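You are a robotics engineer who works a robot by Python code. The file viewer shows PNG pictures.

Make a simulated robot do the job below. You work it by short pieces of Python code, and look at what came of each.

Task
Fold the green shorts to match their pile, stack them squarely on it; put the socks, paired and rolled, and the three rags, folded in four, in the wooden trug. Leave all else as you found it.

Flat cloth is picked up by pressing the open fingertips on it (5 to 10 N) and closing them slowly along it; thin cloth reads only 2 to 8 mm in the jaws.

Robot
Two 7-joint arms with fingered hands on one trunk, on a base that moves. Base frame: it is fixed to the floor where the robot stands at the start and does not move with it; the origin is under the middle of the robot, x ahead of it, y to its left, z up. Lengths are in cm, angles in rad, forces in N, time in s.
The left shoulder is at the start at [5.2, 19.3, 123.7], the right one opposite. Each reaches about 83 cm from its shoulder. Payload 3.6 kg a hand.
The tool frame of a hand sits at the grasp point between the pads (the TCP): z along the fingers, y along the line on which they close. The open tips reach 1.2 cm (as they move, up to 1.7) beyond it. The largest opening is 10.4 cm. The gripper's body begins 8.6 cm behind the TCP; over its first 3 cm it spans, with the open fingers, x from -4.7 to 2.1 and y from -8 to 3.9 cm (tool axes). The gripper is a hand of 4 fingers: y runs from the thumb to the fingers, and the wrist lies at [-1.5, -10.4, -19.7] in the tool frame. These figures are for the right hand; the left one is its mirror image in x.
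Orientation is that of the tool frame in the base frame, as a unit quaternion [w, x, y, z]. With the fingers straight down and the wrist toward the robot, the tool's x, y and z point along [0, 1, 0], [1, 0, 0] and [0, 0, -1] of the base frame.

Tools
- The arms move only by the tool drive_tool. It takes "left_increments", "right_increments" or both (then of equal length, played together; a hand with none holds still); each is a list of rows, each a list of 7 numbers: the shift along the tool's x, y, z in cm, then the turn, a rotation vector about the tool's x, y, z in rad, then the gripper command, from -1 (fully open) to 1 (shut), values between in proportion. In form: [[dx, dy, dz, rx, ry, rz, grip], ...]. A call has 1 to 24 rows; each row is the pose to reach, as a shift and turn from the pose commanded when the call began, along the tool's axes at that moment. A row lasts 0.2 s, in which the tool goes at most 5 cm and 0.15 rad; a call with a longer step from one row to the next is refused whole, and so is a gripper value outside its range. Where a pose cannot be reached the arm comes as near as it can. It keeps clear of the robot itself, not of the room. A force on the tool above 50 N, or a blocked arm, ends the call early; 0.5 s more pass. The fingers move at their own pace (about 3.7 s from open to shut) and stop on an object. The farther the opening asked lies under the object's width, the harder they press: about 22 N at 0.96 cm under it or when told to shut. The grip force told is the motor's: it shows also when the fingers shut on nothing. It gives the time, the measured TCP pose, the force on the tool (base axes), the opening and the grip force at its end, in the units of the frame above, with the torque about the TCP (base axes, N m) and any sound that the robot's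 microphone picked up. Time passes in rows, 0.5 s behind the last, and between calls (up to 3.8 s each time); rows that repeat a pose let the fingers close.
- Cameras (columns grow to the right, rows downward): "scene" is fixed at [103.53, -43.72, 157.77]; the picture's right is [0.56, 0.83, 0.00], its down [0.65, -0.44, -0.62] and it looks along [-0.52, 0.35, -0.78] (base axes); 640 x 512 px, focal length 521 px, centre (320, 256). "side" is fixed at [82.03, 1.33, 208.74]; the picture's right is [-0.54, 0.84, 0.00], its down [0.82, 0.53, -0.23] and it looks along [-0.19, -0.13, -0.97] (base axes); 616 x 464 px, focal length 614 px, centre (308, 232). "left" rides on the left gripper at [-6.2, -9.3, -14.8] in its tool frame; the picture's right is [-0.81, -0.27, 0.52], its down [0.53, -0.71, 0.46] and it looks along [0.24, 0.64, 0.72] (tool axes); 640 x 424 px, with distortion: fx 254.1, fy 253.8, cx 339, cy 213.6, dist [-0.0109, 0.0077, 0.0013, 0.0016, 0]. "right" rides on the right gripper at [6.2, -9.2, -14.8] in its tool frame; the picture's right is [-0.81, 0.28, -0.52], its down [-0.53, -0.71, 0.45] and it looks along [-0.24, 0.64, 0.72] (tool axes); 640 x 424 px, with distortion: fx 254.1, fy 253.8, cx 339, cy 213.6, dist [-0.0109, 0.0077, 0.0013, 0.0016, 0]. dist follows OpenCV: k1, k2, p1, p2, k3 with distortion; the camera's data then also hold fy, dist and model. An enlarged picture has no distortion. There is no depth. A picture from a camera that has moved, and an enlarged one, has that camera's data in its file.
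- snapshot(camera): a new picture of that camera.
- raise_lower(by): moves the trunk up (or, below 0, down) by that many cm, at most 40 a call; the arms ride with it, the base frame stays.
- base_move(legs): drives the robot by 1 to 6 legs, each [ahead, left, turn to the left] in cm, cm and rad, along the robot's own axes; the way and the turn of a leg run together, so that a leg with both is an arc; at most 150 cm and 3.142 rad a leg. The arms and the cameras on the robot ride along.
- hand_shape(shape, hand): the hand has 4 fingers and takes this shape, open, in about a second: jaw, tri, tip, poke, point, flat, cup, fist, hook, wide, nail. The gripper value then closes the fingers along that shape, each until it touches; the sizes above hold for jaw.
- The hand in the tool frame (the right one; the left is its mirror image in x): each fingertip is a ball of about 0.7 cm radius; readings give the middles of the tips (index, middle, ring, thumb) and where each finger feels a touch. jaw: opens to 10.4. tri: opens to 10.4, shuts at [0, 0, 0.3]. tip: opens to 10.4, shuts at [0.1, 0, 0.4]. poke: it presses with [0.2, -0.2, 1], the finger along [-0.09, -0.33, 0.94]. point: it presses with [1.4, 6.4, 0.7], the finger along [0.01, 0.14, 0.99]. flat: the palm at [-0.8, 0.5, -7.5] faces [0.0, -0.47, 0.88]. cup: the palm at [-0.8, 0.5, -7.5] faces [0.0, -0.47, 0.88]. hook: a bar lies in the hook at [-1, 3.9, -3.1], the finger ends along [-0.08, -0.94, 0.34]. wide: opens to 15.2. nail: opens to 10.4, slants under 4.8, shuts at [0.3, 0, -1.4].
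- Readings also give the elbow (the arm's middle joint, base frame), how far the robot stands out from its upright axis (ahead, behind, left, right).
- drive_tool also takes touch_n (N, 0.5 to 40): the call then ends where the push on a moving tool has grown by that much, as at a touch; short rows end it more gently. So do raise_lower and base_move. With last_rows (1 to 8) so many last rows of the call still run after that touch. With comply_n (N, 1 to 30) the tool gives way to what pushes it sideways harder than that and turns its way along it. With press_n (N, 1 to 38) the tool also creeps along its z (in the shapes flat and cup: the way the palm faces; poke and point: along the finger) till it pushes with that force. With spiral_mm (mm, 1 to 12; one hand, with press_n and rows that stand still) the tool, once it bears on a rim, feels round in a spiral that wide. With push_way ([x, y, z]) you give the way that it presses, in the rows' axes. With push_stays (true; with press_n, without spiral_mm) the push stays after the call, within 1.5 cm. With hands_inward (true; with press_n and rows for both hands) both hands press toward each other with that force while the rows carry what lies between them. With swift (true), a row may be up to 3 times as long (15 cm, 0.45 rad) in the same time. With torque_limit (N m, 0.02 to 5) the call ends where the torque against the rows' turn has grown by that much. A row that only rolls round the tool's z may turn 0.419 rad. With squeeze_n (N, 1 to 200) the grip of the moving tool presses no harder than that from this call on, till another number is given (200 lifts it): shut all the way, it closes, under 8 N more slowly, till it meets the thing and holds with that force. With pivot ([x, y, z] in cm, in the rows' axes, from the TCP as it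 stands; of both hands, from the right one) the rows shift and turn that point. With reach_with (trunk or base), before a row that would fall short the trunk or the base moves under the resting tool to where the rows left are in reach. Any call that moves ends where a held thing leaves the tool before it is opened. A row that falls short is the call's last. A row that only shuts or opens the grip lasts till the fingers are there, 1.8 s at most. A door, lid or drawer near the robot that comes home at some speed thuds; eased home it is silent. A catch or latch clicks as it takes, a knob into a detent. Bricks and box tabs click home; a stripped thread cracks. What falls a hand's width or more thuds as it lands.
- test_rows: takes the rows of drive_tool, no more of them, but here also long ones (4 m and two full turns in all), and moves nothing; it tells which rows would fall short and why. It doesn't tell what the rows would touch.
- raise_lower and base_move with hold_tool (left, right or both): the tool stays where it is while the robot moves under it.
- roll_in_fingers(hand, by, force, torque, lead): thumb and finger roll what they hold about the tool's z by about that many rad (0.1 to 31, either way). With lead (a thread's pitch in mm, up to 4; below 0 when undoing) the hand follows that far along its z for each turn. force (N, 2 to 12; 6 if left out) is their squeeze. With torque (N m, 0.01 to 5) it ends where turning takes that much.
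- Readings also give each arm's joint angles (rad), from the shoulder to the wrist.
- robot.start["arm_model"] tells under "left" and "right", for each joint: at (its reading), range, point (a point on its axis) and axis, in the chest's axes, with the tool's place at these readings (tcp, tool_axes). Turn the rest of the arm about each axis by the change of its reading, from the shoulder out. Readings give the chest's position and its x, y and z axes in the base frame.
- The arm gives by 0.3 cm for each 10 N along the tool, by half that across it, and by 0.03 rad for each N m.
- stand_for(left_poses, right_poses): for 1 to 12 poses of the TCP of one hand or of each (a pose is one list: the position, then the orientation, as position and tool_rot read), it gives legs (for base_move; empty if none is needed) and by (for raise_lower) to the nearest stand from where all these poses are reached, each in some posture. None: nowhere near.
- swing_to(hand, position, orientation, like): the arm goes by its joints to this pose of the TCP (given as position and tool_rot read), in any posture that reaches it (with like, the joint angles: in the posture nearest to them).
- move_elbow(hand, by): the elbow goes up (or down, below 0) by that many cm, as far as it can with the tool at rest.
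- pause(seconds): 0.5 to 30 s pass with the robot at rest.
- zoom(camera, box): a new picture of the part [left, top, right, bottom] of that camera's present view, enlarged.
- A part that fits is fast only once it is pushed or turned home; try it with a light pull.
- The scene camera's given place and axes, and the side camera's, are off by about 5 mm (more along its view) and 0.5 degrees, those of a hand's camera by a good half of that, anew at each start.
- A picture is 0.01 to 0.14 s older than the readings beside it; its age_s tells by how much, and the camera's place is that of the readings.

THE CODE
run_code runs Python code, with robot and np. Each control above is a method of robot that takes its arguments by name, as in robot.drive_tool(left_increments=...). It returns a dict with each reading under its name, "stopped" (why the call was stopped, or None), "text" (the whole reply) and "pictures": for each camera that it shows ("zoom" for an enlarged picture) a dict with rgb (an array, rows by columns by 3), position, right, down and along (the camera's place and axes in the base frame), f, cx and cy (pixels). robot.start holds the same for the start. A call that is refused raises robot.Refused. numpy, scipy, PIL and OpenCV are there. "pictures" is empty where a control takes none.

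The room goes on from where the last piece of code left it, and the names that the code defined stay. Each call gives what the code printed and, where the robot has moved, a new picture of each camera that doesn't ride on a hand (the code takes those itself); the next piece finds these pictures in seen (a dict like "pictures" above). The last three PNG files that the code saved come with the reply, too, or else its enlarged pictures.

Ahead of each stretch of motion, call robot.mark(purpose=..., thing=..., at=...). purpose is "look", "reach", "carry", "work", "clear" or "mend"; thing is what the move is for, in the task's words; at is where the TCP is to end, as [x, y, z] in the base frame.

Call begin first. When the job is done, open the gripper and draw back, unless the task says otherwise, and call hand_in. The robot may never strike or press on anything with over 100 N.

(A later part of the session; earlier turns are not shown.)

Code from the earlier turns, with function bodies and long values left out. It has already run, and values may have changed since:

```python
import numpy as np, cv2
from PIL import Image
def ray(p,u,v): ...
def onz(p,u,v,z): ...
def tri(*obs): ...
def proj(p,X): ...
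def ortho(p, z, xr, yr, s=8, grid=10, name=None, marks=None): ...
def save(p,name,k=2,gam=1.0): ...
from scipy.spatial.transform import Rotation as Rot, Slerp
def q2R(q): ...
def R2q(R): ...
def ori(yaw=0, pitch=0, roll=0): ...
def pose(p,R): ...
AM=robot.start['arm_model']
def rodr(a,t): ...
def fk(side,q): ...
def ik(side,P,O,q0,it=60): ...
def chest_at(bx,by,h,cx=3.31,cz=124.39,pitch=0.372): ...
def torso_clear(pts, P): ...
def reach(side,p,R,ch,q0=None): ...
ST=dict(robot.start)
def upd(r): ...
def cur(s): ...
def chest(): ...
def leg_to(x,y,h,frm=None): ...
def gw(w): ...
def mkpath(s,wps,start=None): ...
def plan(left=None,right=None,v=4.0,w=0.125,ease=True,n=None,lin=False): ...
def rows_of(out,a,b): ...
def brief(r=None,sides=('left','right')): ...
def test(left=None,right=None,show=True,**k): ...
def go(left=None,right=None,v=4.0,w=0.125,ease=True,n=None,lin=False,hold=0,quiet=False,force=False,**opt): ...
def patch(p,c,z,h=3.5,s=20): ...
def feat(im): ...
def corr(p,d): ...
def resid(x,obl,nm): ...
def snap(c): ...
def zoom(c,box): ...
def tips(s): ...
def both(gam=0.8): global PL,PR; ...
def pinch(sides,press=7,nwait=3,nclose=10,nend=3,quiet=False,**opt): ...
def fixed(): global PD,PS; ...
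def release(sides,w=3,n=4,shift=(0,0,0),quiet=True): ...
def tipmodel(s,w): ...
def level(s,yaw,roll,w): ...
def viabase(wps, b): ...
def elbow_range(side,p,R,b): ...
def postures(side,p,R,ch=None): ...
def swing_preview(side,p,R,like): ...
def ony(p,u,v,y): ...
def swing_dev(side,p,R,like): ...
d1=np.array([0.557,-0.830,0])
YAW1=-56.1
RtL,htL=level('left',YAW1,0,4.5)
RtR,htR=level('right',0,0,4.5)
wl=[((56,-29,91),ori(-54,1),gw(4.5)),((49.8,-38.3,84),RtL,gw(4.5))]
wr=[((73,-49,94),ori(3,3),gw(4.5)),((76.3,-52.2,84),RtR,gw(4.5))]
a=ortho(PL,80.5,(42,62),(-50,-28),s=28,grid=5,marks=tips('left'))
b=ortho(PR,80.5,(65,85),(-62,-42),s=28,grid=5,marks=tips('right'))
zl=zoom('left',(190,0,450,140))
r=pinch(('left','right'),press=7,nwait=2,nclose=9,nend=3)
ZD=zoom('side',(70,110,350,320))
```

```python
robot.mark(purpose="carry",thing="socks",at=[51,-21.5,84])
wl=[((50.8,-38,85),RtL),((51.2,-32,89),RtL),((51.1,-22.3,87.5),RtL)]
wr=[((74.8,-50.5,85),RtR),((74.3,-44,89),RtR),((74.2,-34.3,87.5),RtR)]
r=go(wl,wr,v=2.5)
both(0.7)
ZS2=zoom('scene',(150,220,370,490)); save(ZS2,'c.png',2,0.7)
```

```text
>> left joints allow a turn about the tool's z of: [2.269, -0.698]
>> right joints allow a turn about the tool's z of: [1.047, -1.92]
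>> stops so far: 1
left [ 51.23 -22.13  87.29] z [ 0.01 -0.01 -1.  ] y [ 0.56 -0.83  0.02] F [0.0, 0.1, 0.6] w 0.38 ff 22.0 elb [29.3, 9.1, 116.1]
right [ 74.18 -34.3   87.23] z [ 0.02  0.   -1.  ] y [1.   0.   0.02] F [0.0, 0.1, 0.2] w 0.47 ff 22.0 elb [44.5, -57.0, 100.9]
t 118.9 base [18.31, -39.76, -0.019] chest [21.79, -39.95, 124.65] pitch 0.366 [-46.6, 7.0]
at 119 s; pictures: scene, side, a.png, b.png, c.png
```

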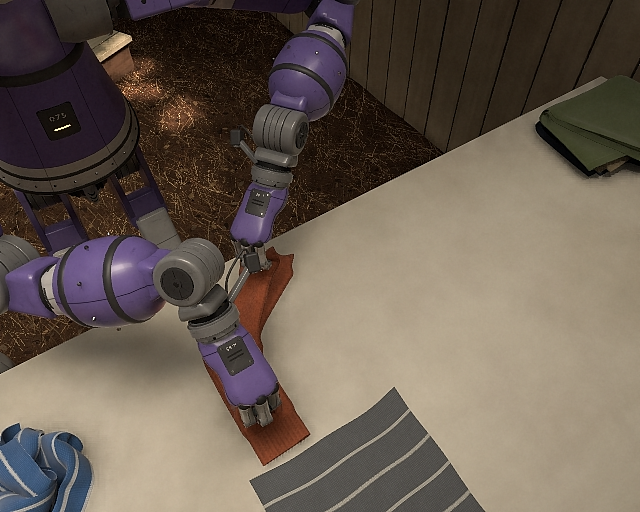

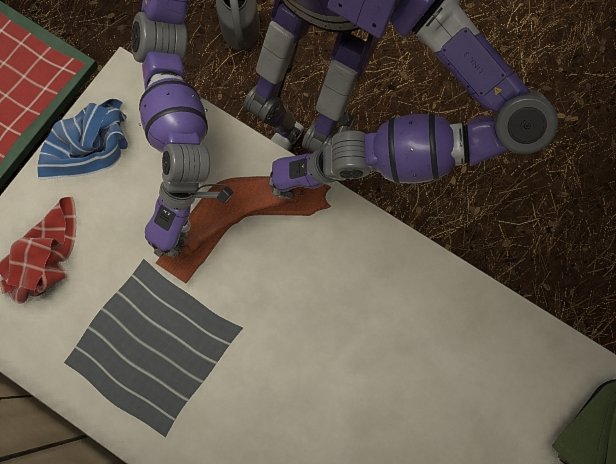

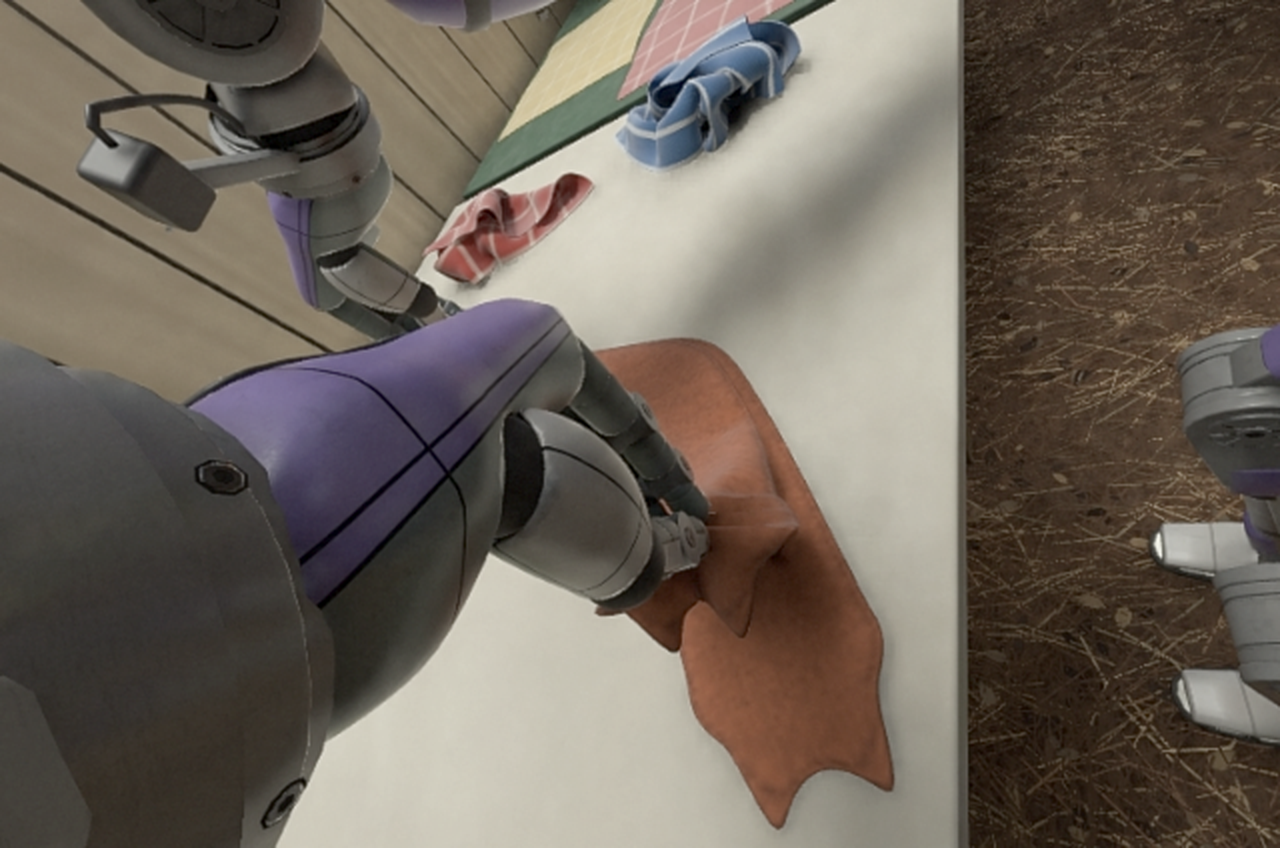

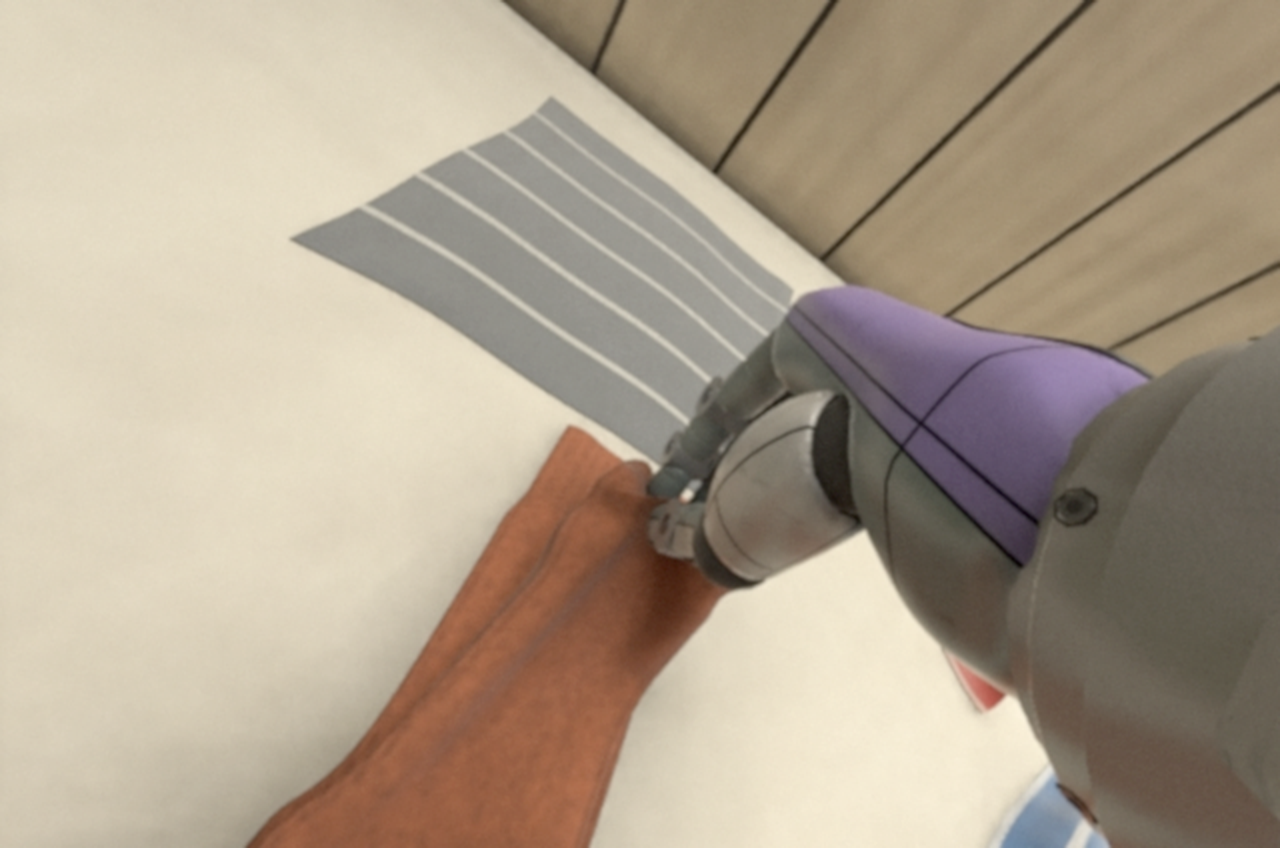

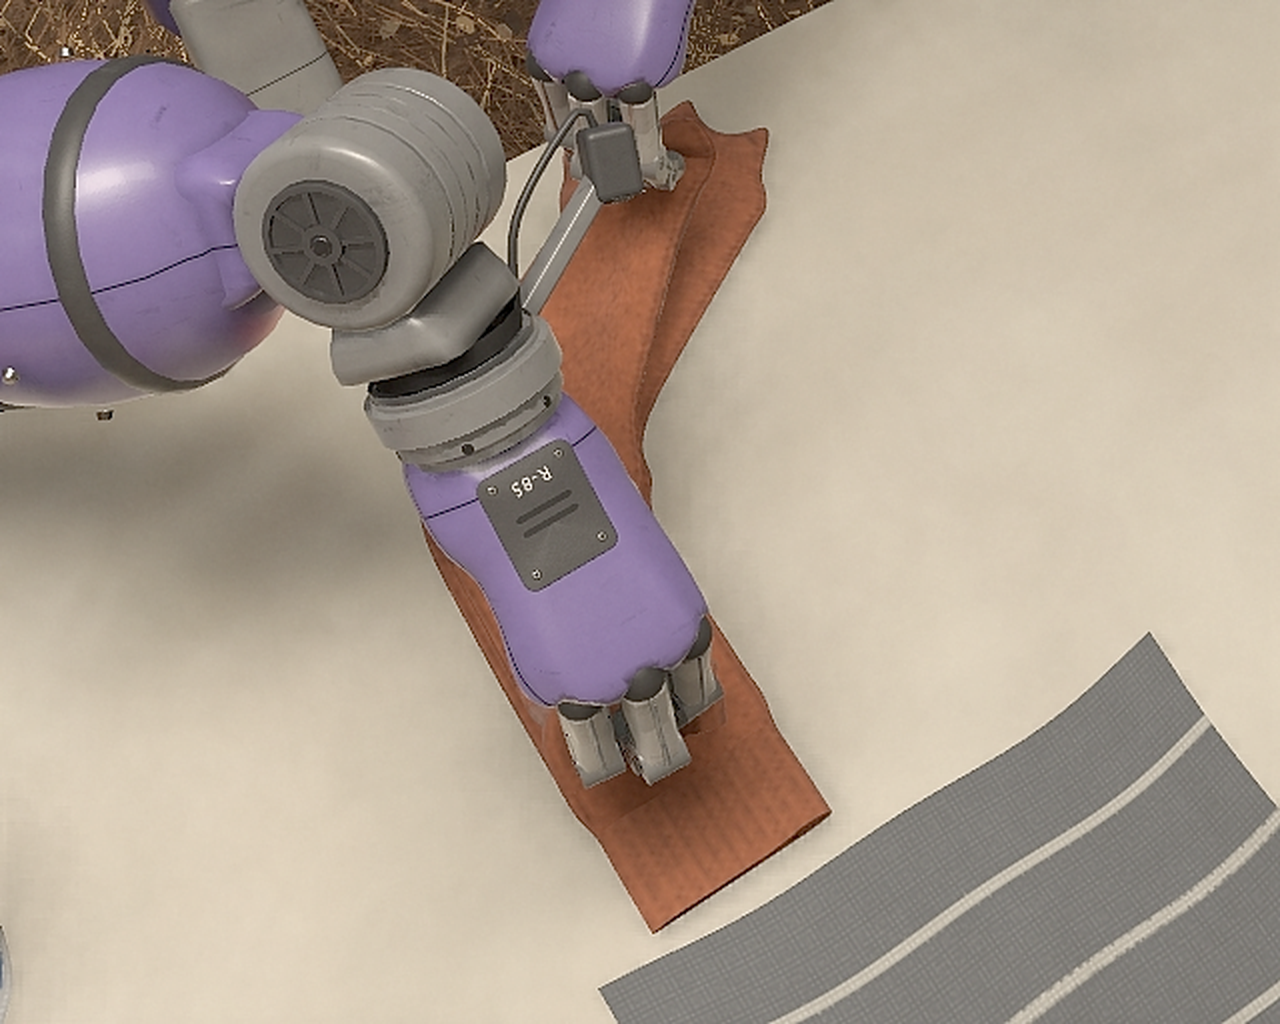

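```python
robot.mark(purpose="carry",thing="socks",at=[50.4,-19.9,82.3])
r=go([((50.8,-21,84.5),RtL),((50.3,-19.8,82.2),RtL)],[((74.8,-33.5,84.5),RtR),((75.5,-33.1,82.2),RtR)],v=2,quiet=True)
robot.mark(purpose="clear",thing="socks",at=[73,-45,93])
r=release(('left','right'),4.5,8,(0,0,0),quiet=False)
RsL,hsL=level('left',YAW1,0,5.5)
r=go([((50.2,-19.7,84.5),RtL),((49.6,-18.6,86.5),RsL,gw(5.5))],[((75.5,-33.5,86),RtR),((76,-48,92),ori(15,5))],v=3)
both(0.7)
ZS2=zoom('scene',(150,220,370,490)); ortho(ZS2,80.8,(42,86),(-45,-8),s=22,grid=5,name='c.png');
```

```text
>> left_mean force: [0.39, 0.34, 0.59]
>> right_mean force: [0.11, 0.21, 0.13]
>> left joints allow a turn about the tool's z of: [0.0, 0.0]
>> right joints allow a turn about the tool's z of: [0.873, -1.571]
>> stops so far: 1
left [ 50.22 -19.9   82.16] z [ 0.02 -0.02 -1.  ] y [ 0.56 -0.83  0.03] F [0.4, 0.3, 0.5] w 4.46 ff 0.0 elb [28.5, 9.1, 115.5]
right [ 75.46 -33.09  82.16] z [ 0.03  0.   -1.  ] y [ 1.   -0.    0.03] F [0.1, 0.2, 0.1] w 4.55 ff 0.1 elb [45.2, -56.4, 101.7]
t 122.9 base [18.31, -39.76, -0.019] chest [21.76, -39.95, 124.69] pitch 0.365 [-46.6, 7.0]
>> left joints allow a turn about the tool's z of: [0.0, 0.0]
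>> right joints allow a turn about the tool's z of: [2.269, -1.92]
>> stops so far: 1
left [ 49.6  -18.55  86.52] z [ 0.02 -0.03 -1.  ] y [ 0.56 -0.83  0.03] F [0.2, 0.4, 0.6] w 5.42 ff 0.1 elb [27.4, 10.1, 119.7]
right [ 76.01 -48.    92.04] z [ 0.09  0.02 -1.  ] y [0.96 0.26 0.09] F [0.3, 0.2, -0.2] w 4.55 ff 0.1 elb [43.9, -71.4, 103.5]
t 125.0 base [18.31, -39.76, -0.019] chest [21.79, -39.95, 124.62] pitch 0.367 [-46.6, 7.0]
at 125 s; pictures: scene, side, a.png, b.png, c.png
```

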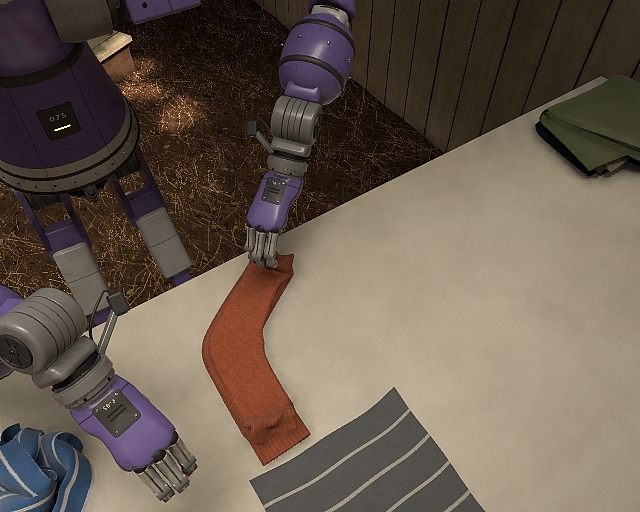

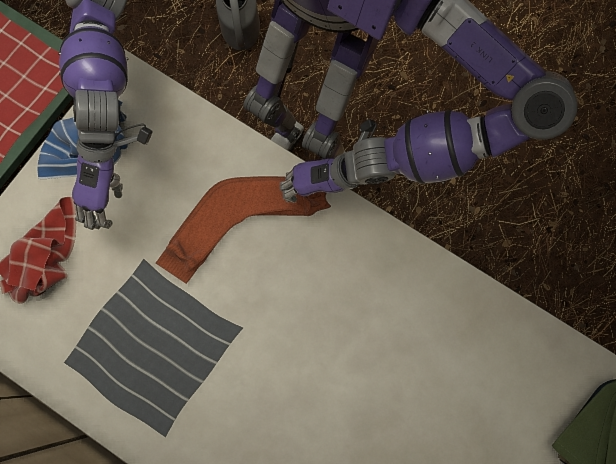

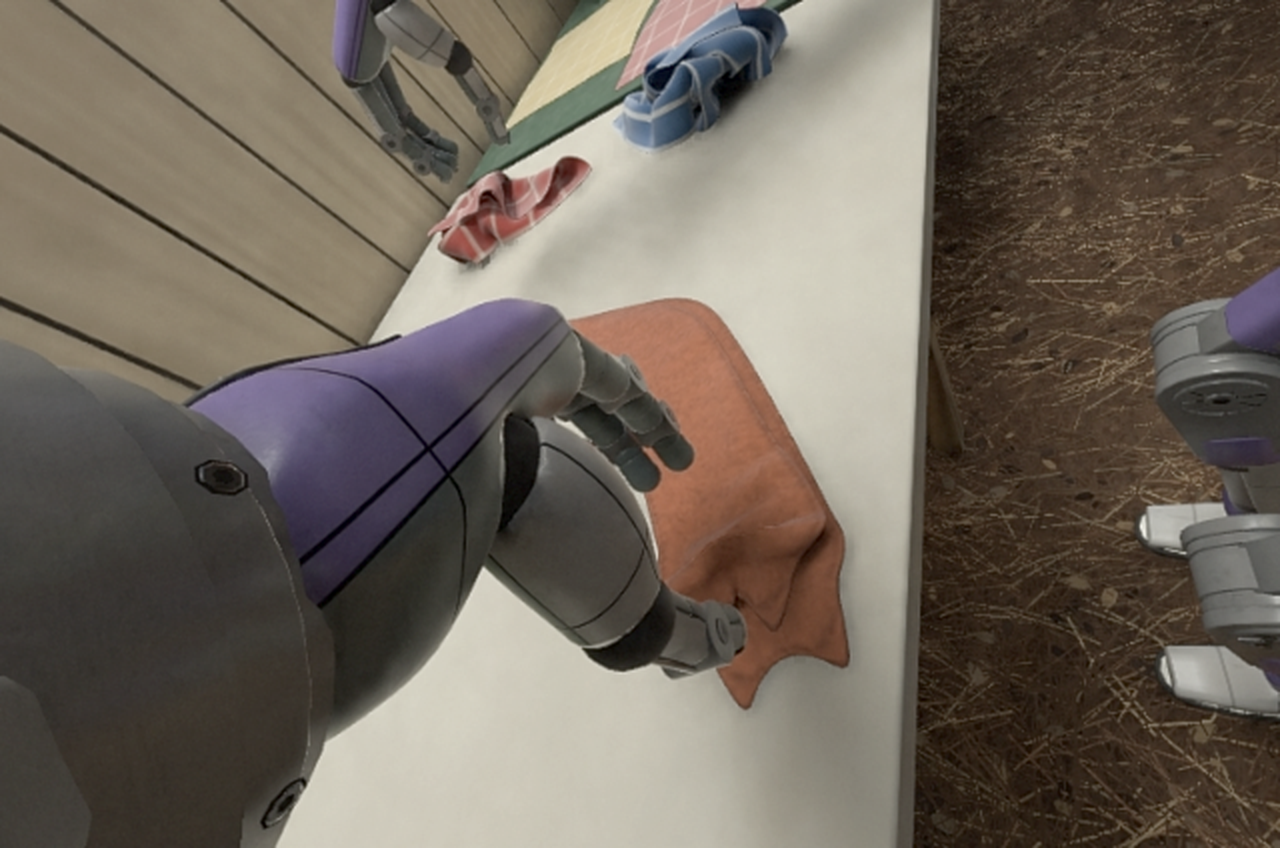

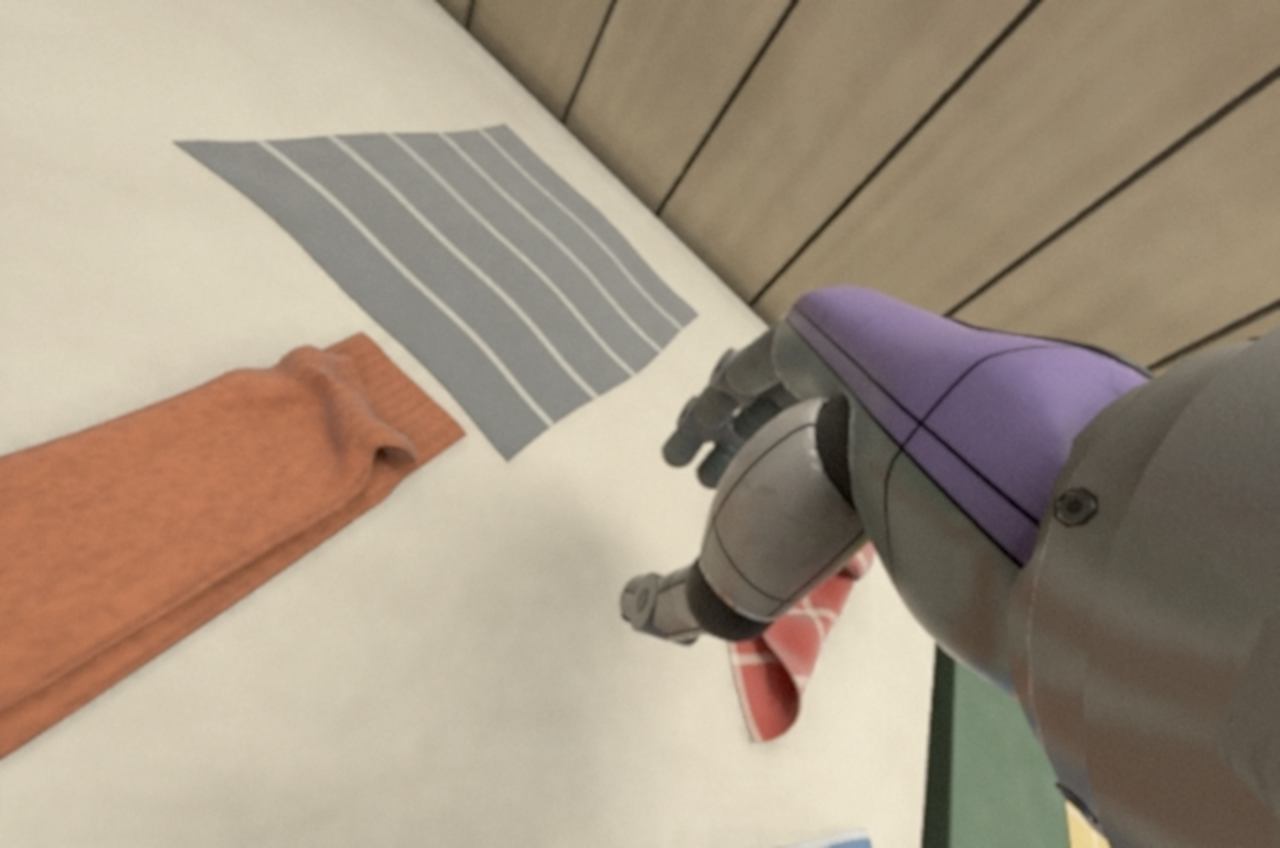

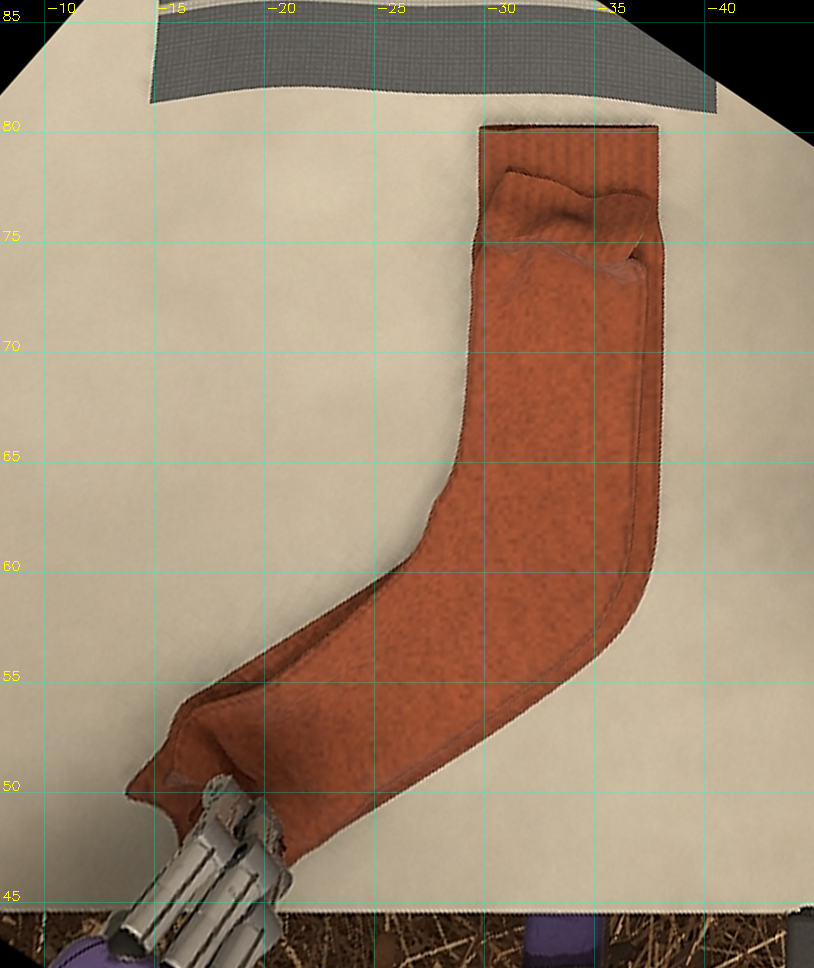

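```python
print(ST['left_joint angles'],ST['right_joint angles'])
toe=np.array([48,-15.7,0])
def S(s,z,lat=0): return toe+d1*s+np.array([0.83,0.557,0])*lat+[0,0,z]
def track(side,wps,b=None,q0=None,n=6,show=True):
    # min-norm IK along the waypoints from the present joints
    cp,C=chest() if b is None else chest_at(*b)
    q=np.array(ST[side+'_joint angles'] if q0 is None else q0); lo,hi=np.array(AM[side]['range']).T
    p0,O0,_,_=fk(side,q); p0=C@p0+cp; R0_=Rot.from_matrix(C@O0)
    for w in wps:
        sl=Slerp([0,1],Rot.concatenate([R0_,w[1]])); me=0
        for t in np.linspace(0,1,n+1)[1:]:
            q,e,pts=ik(side,C.T@(p0+(np.array(w[0])-p0)*t-cp),C.T@sl(t).as_matrix(),q); me=max(me,e)
        p0,R0_=np.array(w[0],float),w[1]
        if show: print(np.round(w[0]),'err',round(me,1),q.round(2),'elb',(C@pts[3]+cp).round(0),'marg',round(np.minimum(q-lo,hi-q).min(),2))
    return q
cyc=[(S(3,81.5),ori(YAW1,0)),(S(7,85),ori(YAW1,-60)),(S(7,83),ori(YAW1,25)),(S(13,85),ori(YAW1,-60)),(S(14,84),ori(YAW1,35)),(S(21,86),ori(-40,-60))]
for B in (None,(14,-30,-0.2),(12,-36,-0.1)):
    print(B); track('left',cyc,B)
    test(left=cyc if B is None else viabase(cyc,B))
```

```text
[0.707, 1.491, -1.037, 2.293, 1.096, -0.454, -0.126] [1.087, 0.457, -0.799, 1.71, 0.457, -1.255, 0.55]
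None
[ 50. -18.  82.] err 0.0 [ 0.67  1.38 -1.08  2.17  1.01 -0.44 -0.14] elb [ 28.   9. 116.] marg 0.34
[ 52. -22.  85.] err 0.0 [ 1.18  0.59 -1.24  1.79  1.   -1.97  0.13] elb [ 45.  -6. 106.] marg 0.04
[ 52. -22.  83.] err 0.0 [ 0.98  1.38 -1.57  2.03  0.7   0.23  0.13] elb [ 29.   9. 117.] marg 0.48
[ 55. -26.  85.] err 0.0 [ 1.56  0.44 -1.7   1.58  1.31 -1.69  0.24] elb [ 51. -11. 113.] marg 0.32
[ 56. -27.  84.] err 0.0 [ 0.72  1.2  -1.23  1.95  0.57  0.25  0.22] elb [ 30.   7. 111.] marg 0.56
[ 60. -33.  86.] err 0.0 [ 1.52  0.21 -1.53  1.18  1.33 -1.76  0.31] elb [ 52. -17. 111.] marg 0.25
N 68 | every row is in reach
(14, -30, -0.2)
[ 50. -18.  82.] err 0.0 [ 0.61  1.25 -0.99  2.23  0.63 -0.62  0.34] elb [ 33.  15. 112.] marg 0.28
[ 52. -22.  85.] err 0.0 [ 1.23  0.5  -1.22  1.62  1.05 -1.96  0.25] elb [ 47.  -4. 106.] marg 0.05
[ 52. -22.  83.] err 0.0 [ 0.2   1.17 -0.66  2.12  0.26 -0.11  0.49] elb [ 28.  15. 110.] marg 0.4
[ 55. -26.  85.] err 0.0 [ 1.36  0.33 -1.31  1.35  1.1  -1.89  0.2 ] elb [ 50. -10. 107.] marg 0.11
[ 56. -27.  84.] err 0.0 [ 0.36  0.97 -0.74  1.99  0.21 -0.03  0.47] elb [ 30.  12. 104.] marg 0.52
[ 60. -33.  86.] err 0.0 [ 1.49  0.07 -1.32  0.82  1.19 -1.8   0.23] elb [ 51. -19. 111.] marg 0.2
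N 68 | every row is in reach
(12, -36, -0.1)
[ 50. -18.  82.] err 0.0 [ 0.74  1.27 -1.03  2.08  1.02 -0.55 -0.08] elb [ 28.  11. 113.] marg 0.43
[ 52. -22.  85.] err 0.0 [ 1.28  0.51 -1.25  1.54  1.04 -1.92  0.08] elb [ 43.  -7. 107.] marg 0.09
[ 52. -22.  83.] err 0.0 [ 1.06  1.3  -1.56  1.97  0.98  0.15 -0.04] elb [ 29.  11. 115.] marg 0.54
[ 55. -26.  85.] err 0.0 [ 1.52  0.35 -1.55  1.29  1.25 -1.75  0.09] elb [ 47. -12. 111.] marg 0.26
[ 56. -27.  84.] err 0.0 [ 0.86  1.12 -1.27  1.86  0.77  0.19  0.11] elb [ 30.   8. 110.] marg 0.65
[ 60. -33.  86.] err 0.0 [ 1.55  0.03 -1.43  0.69  1.25 -1.75  0.07] elb [ 48. -22. 112.] marg 0.26
N 68 | every row is in reach
at 125 s; pictures: scene, side
```

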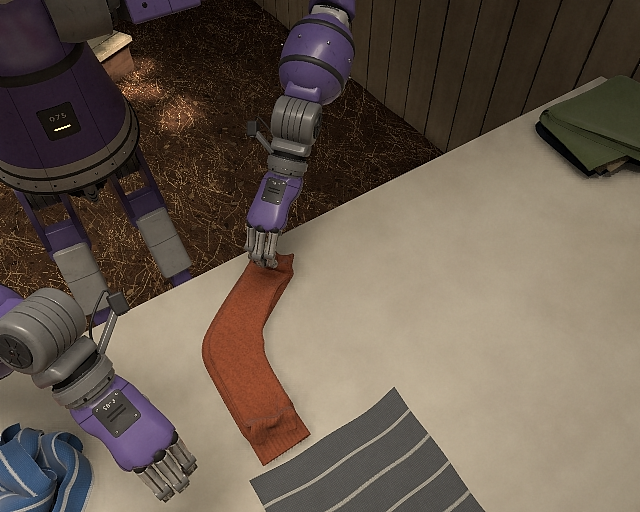

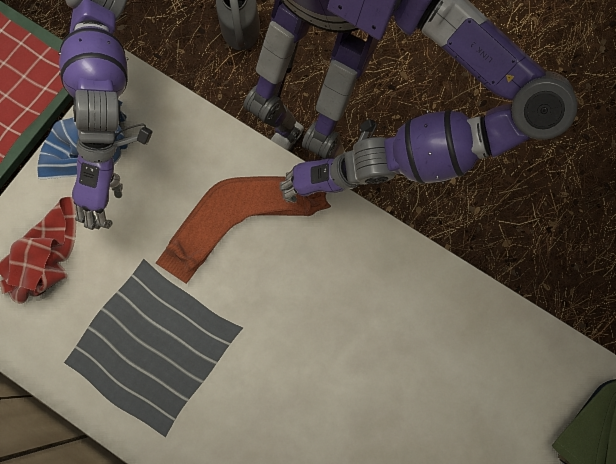

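```python
robot.mark(purpose="reach",thing="socks",at=S(4,81.5,-0.5).tolist())
r=go([(S(3.8,84,-0.5),RsL,gw(5.5)),(S(4,82,-0.5),RsL)],[((75,-54,95),ori(32,5)),((73,-61,97),ori(50,5))],v=3.5,quiet=True)
r=pinch(('left',),press=7,nwait=3,nclose=11,nend=3)
print(tips('left'))
def look_sock(box=(200,200,340,340),lbox=(250,170,470,350)):
    global ZS2,zl
    both(0.7)
    zl=zoom('left',lbox); save(zl,'a.png',1.8,0.7)
    ZS2=zoom('scene',box); save(ZS2,'c.png',1.8,0.7)
look_sock()
```

```text
>> left_mean force: [0.7, -0.46, 5.88]
>> right_mean force: [0.1, 0.12, -0.09]
>> left joints allow a turn about the tool's z of: [0.0, 0.0]
>> stops so far: 1
left [ 49.87 -19.5   81.33] z [ 0.02 -0.03 -1.  ] y [ 0.56 -0.83  0.03] F [0.4, -1.5, 7.1] w 0.95 ff 21.8 elb [28.2, 9.1, 115.3]
t 132.0 base [18.31, -39.76, -0.019] chest [21.76, -39.99, 124.62] pitch 0.367 [-46.6, 7.0]
[[ 50.06 -20.7   81.09]
 [ 51.36 -19.78  81.02]
 [ 52.57 -18.69  81.22]
 [ 49.47 -19.03  81.15]]
at 133 s; pictures: scene, side, b.png, a.png, c.png
```

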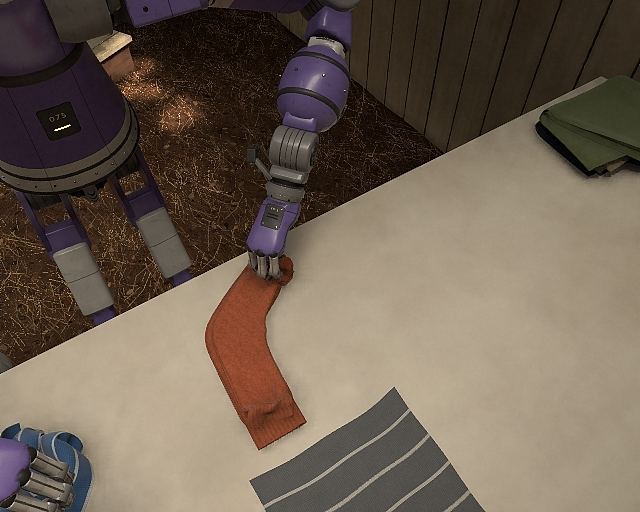

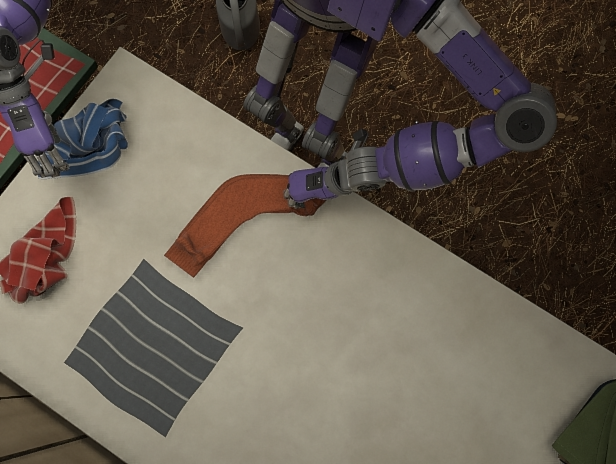

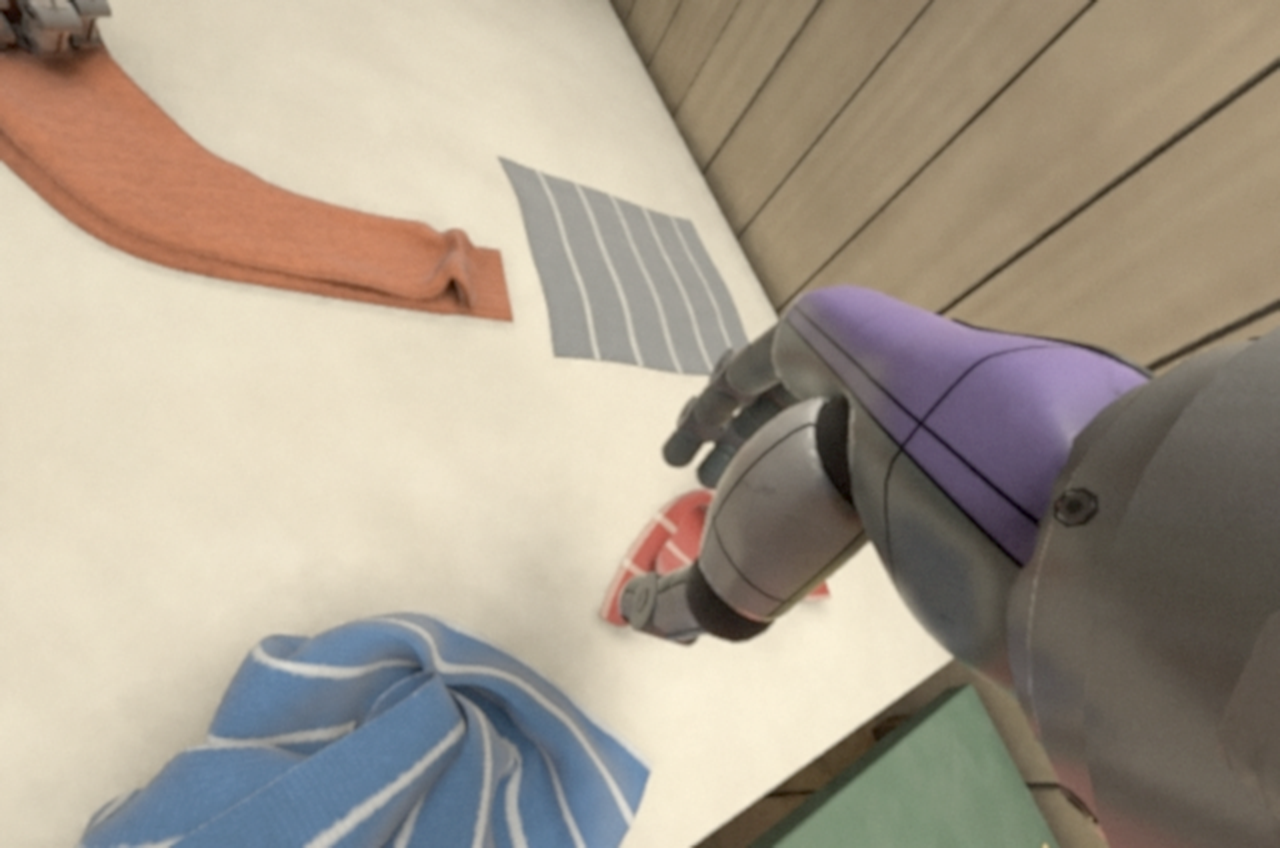

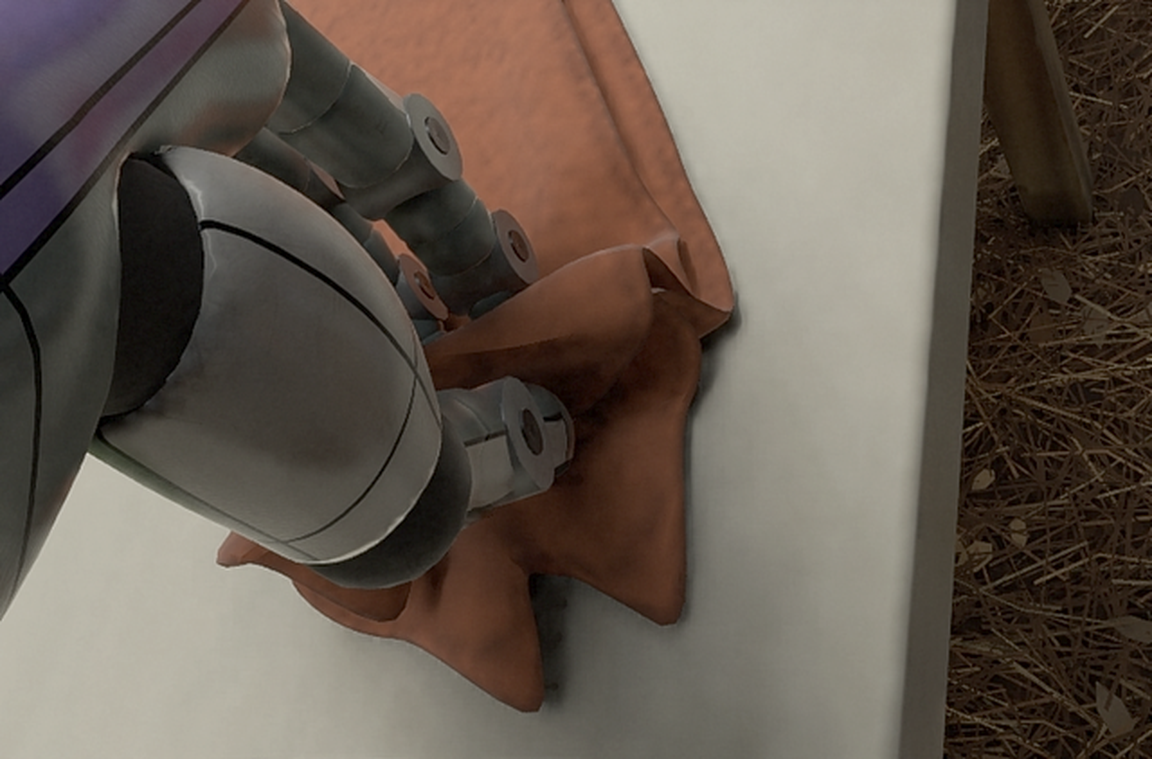

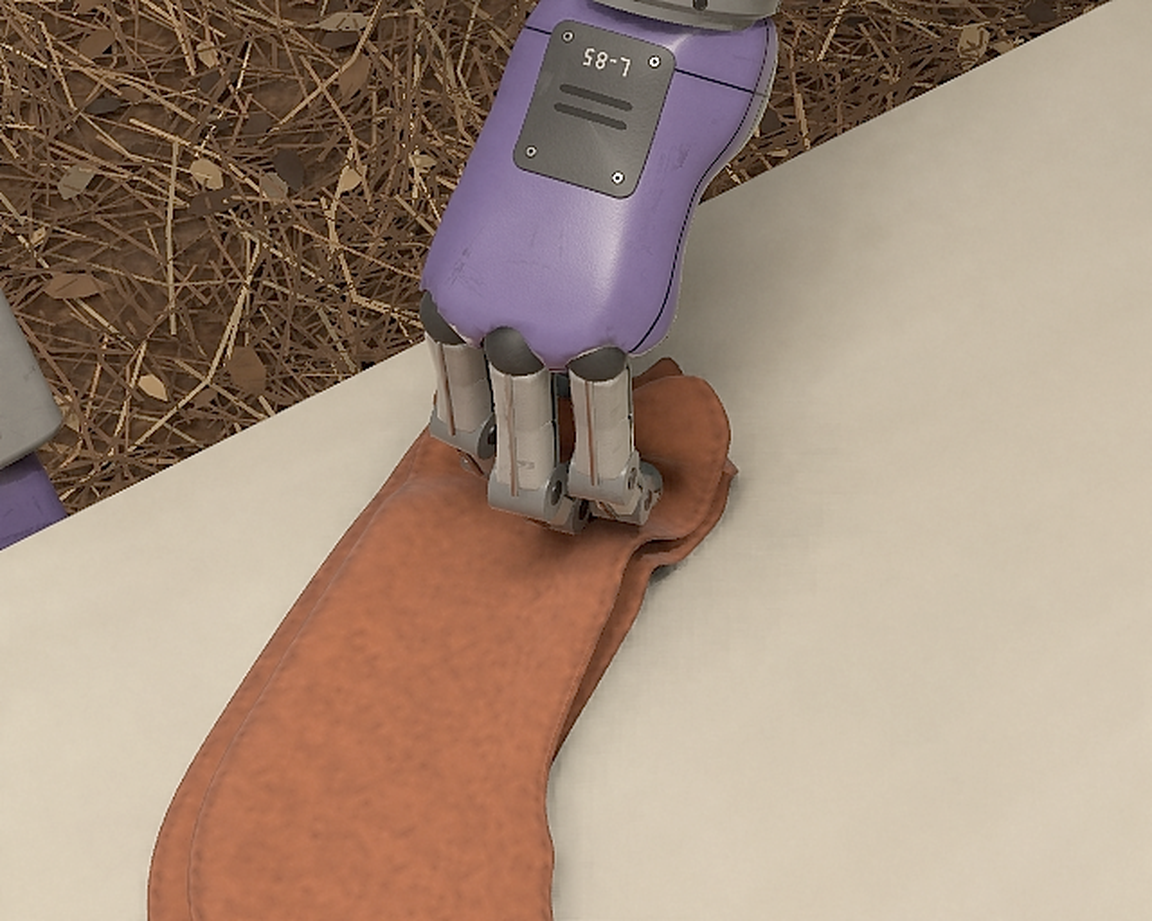

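```python
robot.mark(purpose="work",thing="socks",at=S(9.5,84.3,-0.5).tolist())
r=go([(S(5.2,84,-0.5),ori(YAW1,-18)),(S(7.5,85,-0.5),ori(YAW1,-42)),(S(9.6,84.5,-0.5),ori(YAW1,-62))],v=2.5,w=0.13)
print(ST['left_joint angles'])
look_sock()
```

```text
>> left joints allow a turn about the tool's z of: [1.571, -1.92]
>> stops so far: 1
left [ 52.88 -23.83  84.22] z [-0.49  0.74 -0.46] y [ 0.26 -0.38 -0.89] F [0.2, 0.4, 0.9] w 0.34 ff 22.4 elb [47.3, -8.5, 107.1]
t 135.1 base [18.31, -39.76, -0.019] chest [21.79, -39.97, 124.65] pitch 0.367 [-46.6, 7.0]
[1.295, 0.504, -1.401, 1.663, 1.079, -1.906, 0.182]
at 135 s; pictures: scene, side, b.png, a.png, c.png
```

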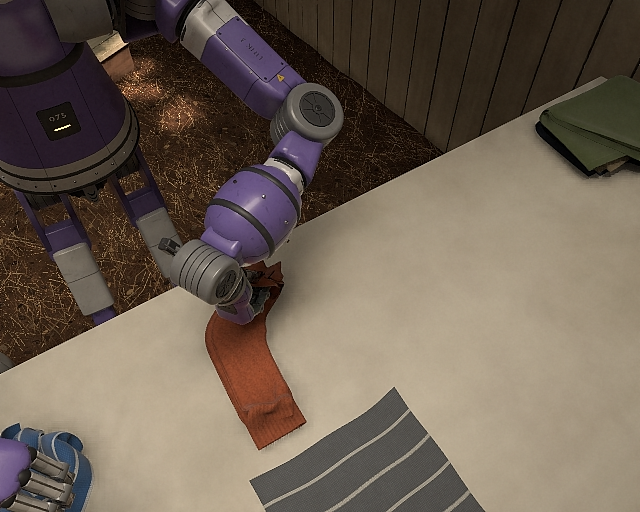

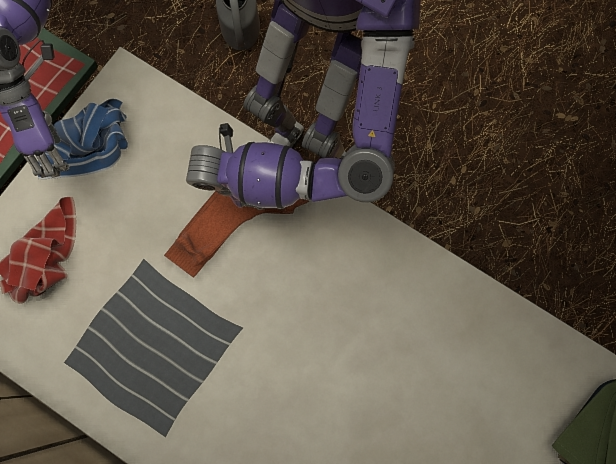

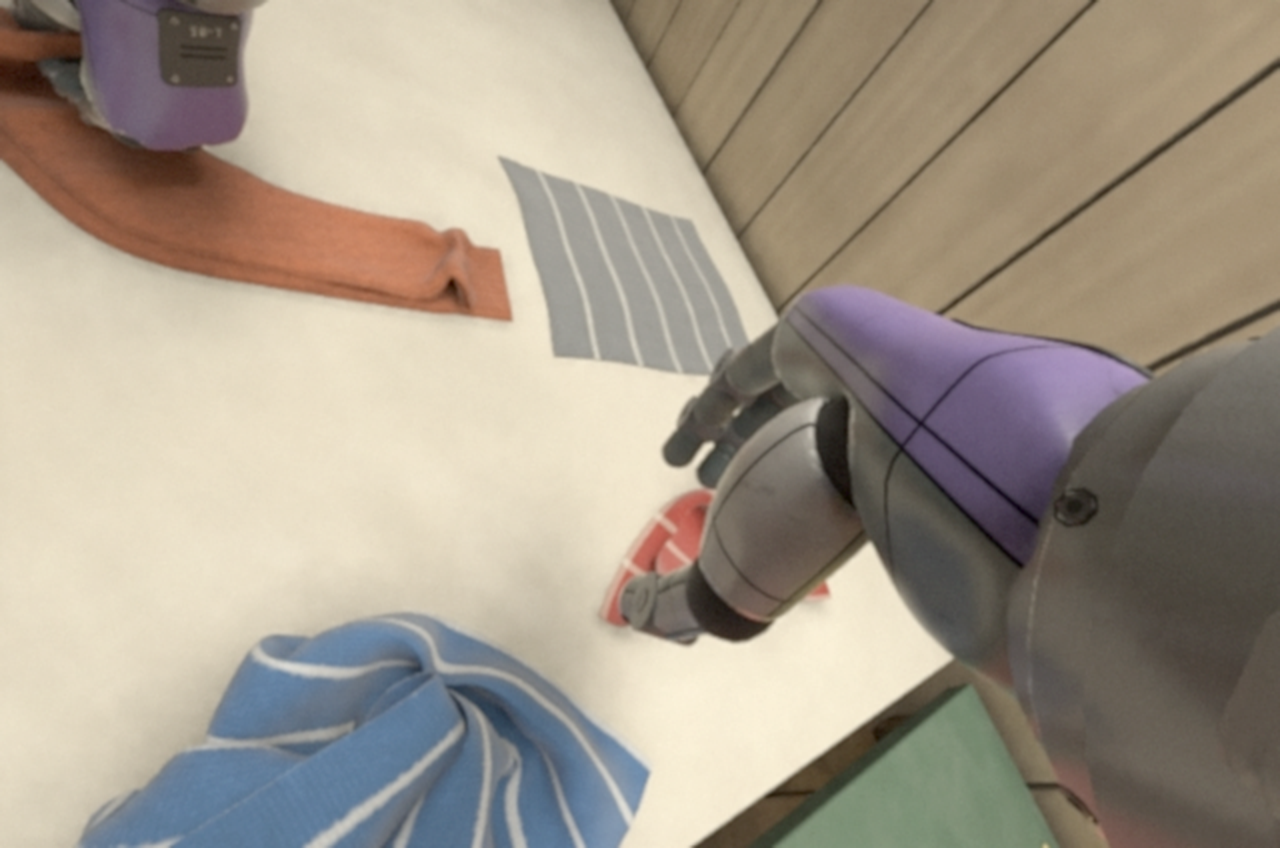

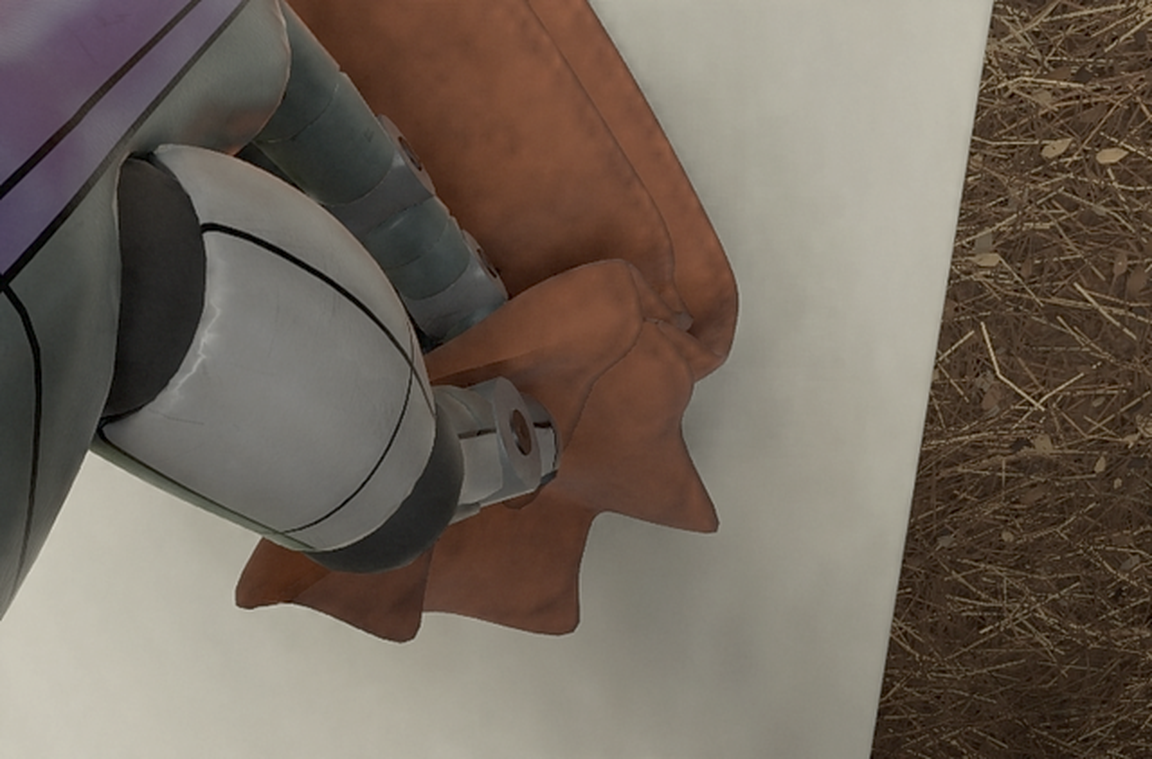

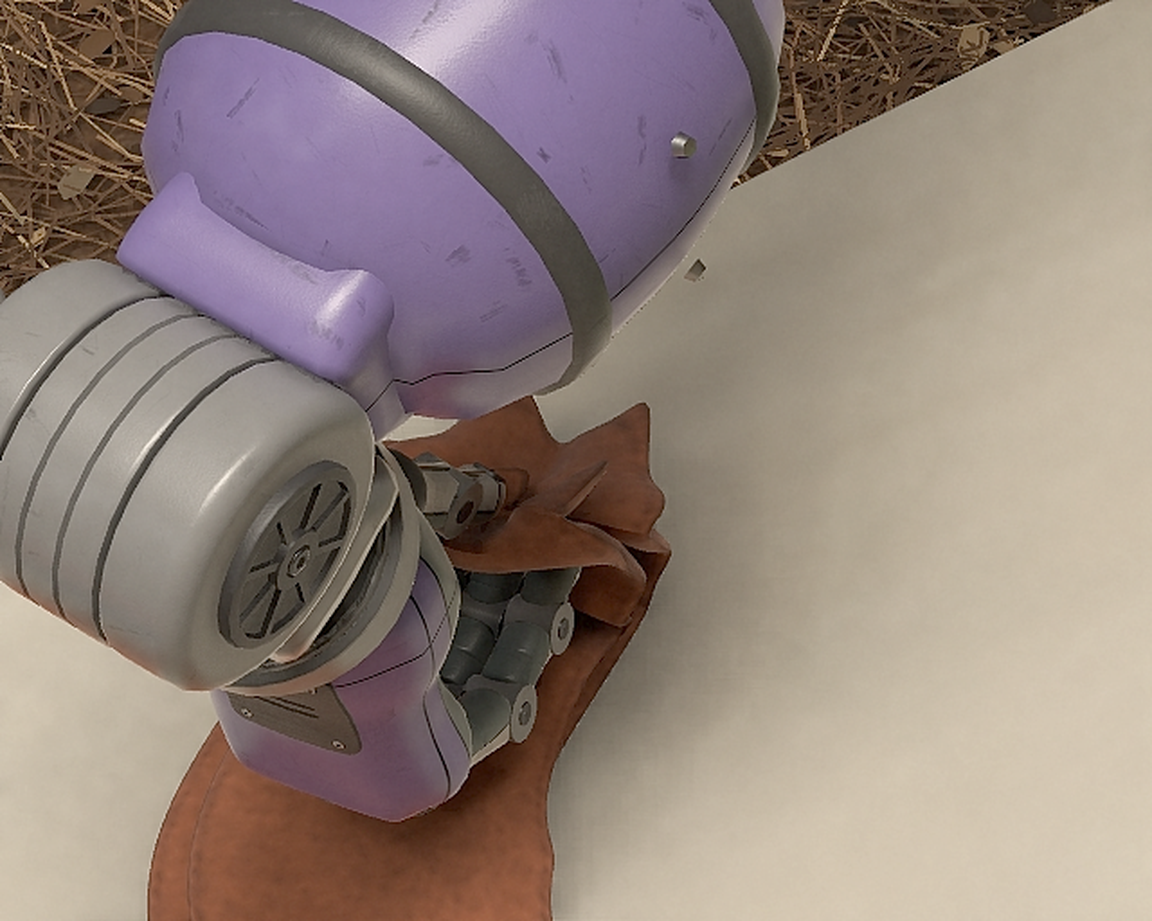

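```python
r=go([(S(11.2,84.2,-0.5),ori(YAW1,-62))],n=2,quiet=True)
release(('left',),2.2,3,(0,0,0.4))
robot.mark(purpose="reach",thing="socks",at=S(9,88,-0.5).tolist())
r=go([(S(14,86.3,-0.5),ori(YAW1,-58),gw(3.5)),(S(14,89,-0.5),ori(YAW1,-30),gw(6)),(S(10,88.5,-0.5),ori(YAW1,5),gw(8))],v=3,w=0.135)
print(ST['left_joint angles'])
look_sock()
```

```text
>> left joints allow a turn about the tool's z of: [4.189, -1.571]
>> stops so far: 1
left [ 53.16 -24.24  88.56] z [ 0.05 -0.08 -1.  ] y [ 0.55 -0.83  0.09] F [0.0, 0.8, 0.8] w 7.94 ff 0.1 elb [31.3, 8.8, 116.4]
t 139.6 base [18.31, -39.76, -0.019] chest [21.78, -39.95, 124.62] pitch 0.367 [-46.6, 7.0]
[1.03, 1.328, -1.248, 2.299, 0.979, -0.56, 0.077]
at 140 s; pictures: scene, side, b.png, a.png, c.png
```

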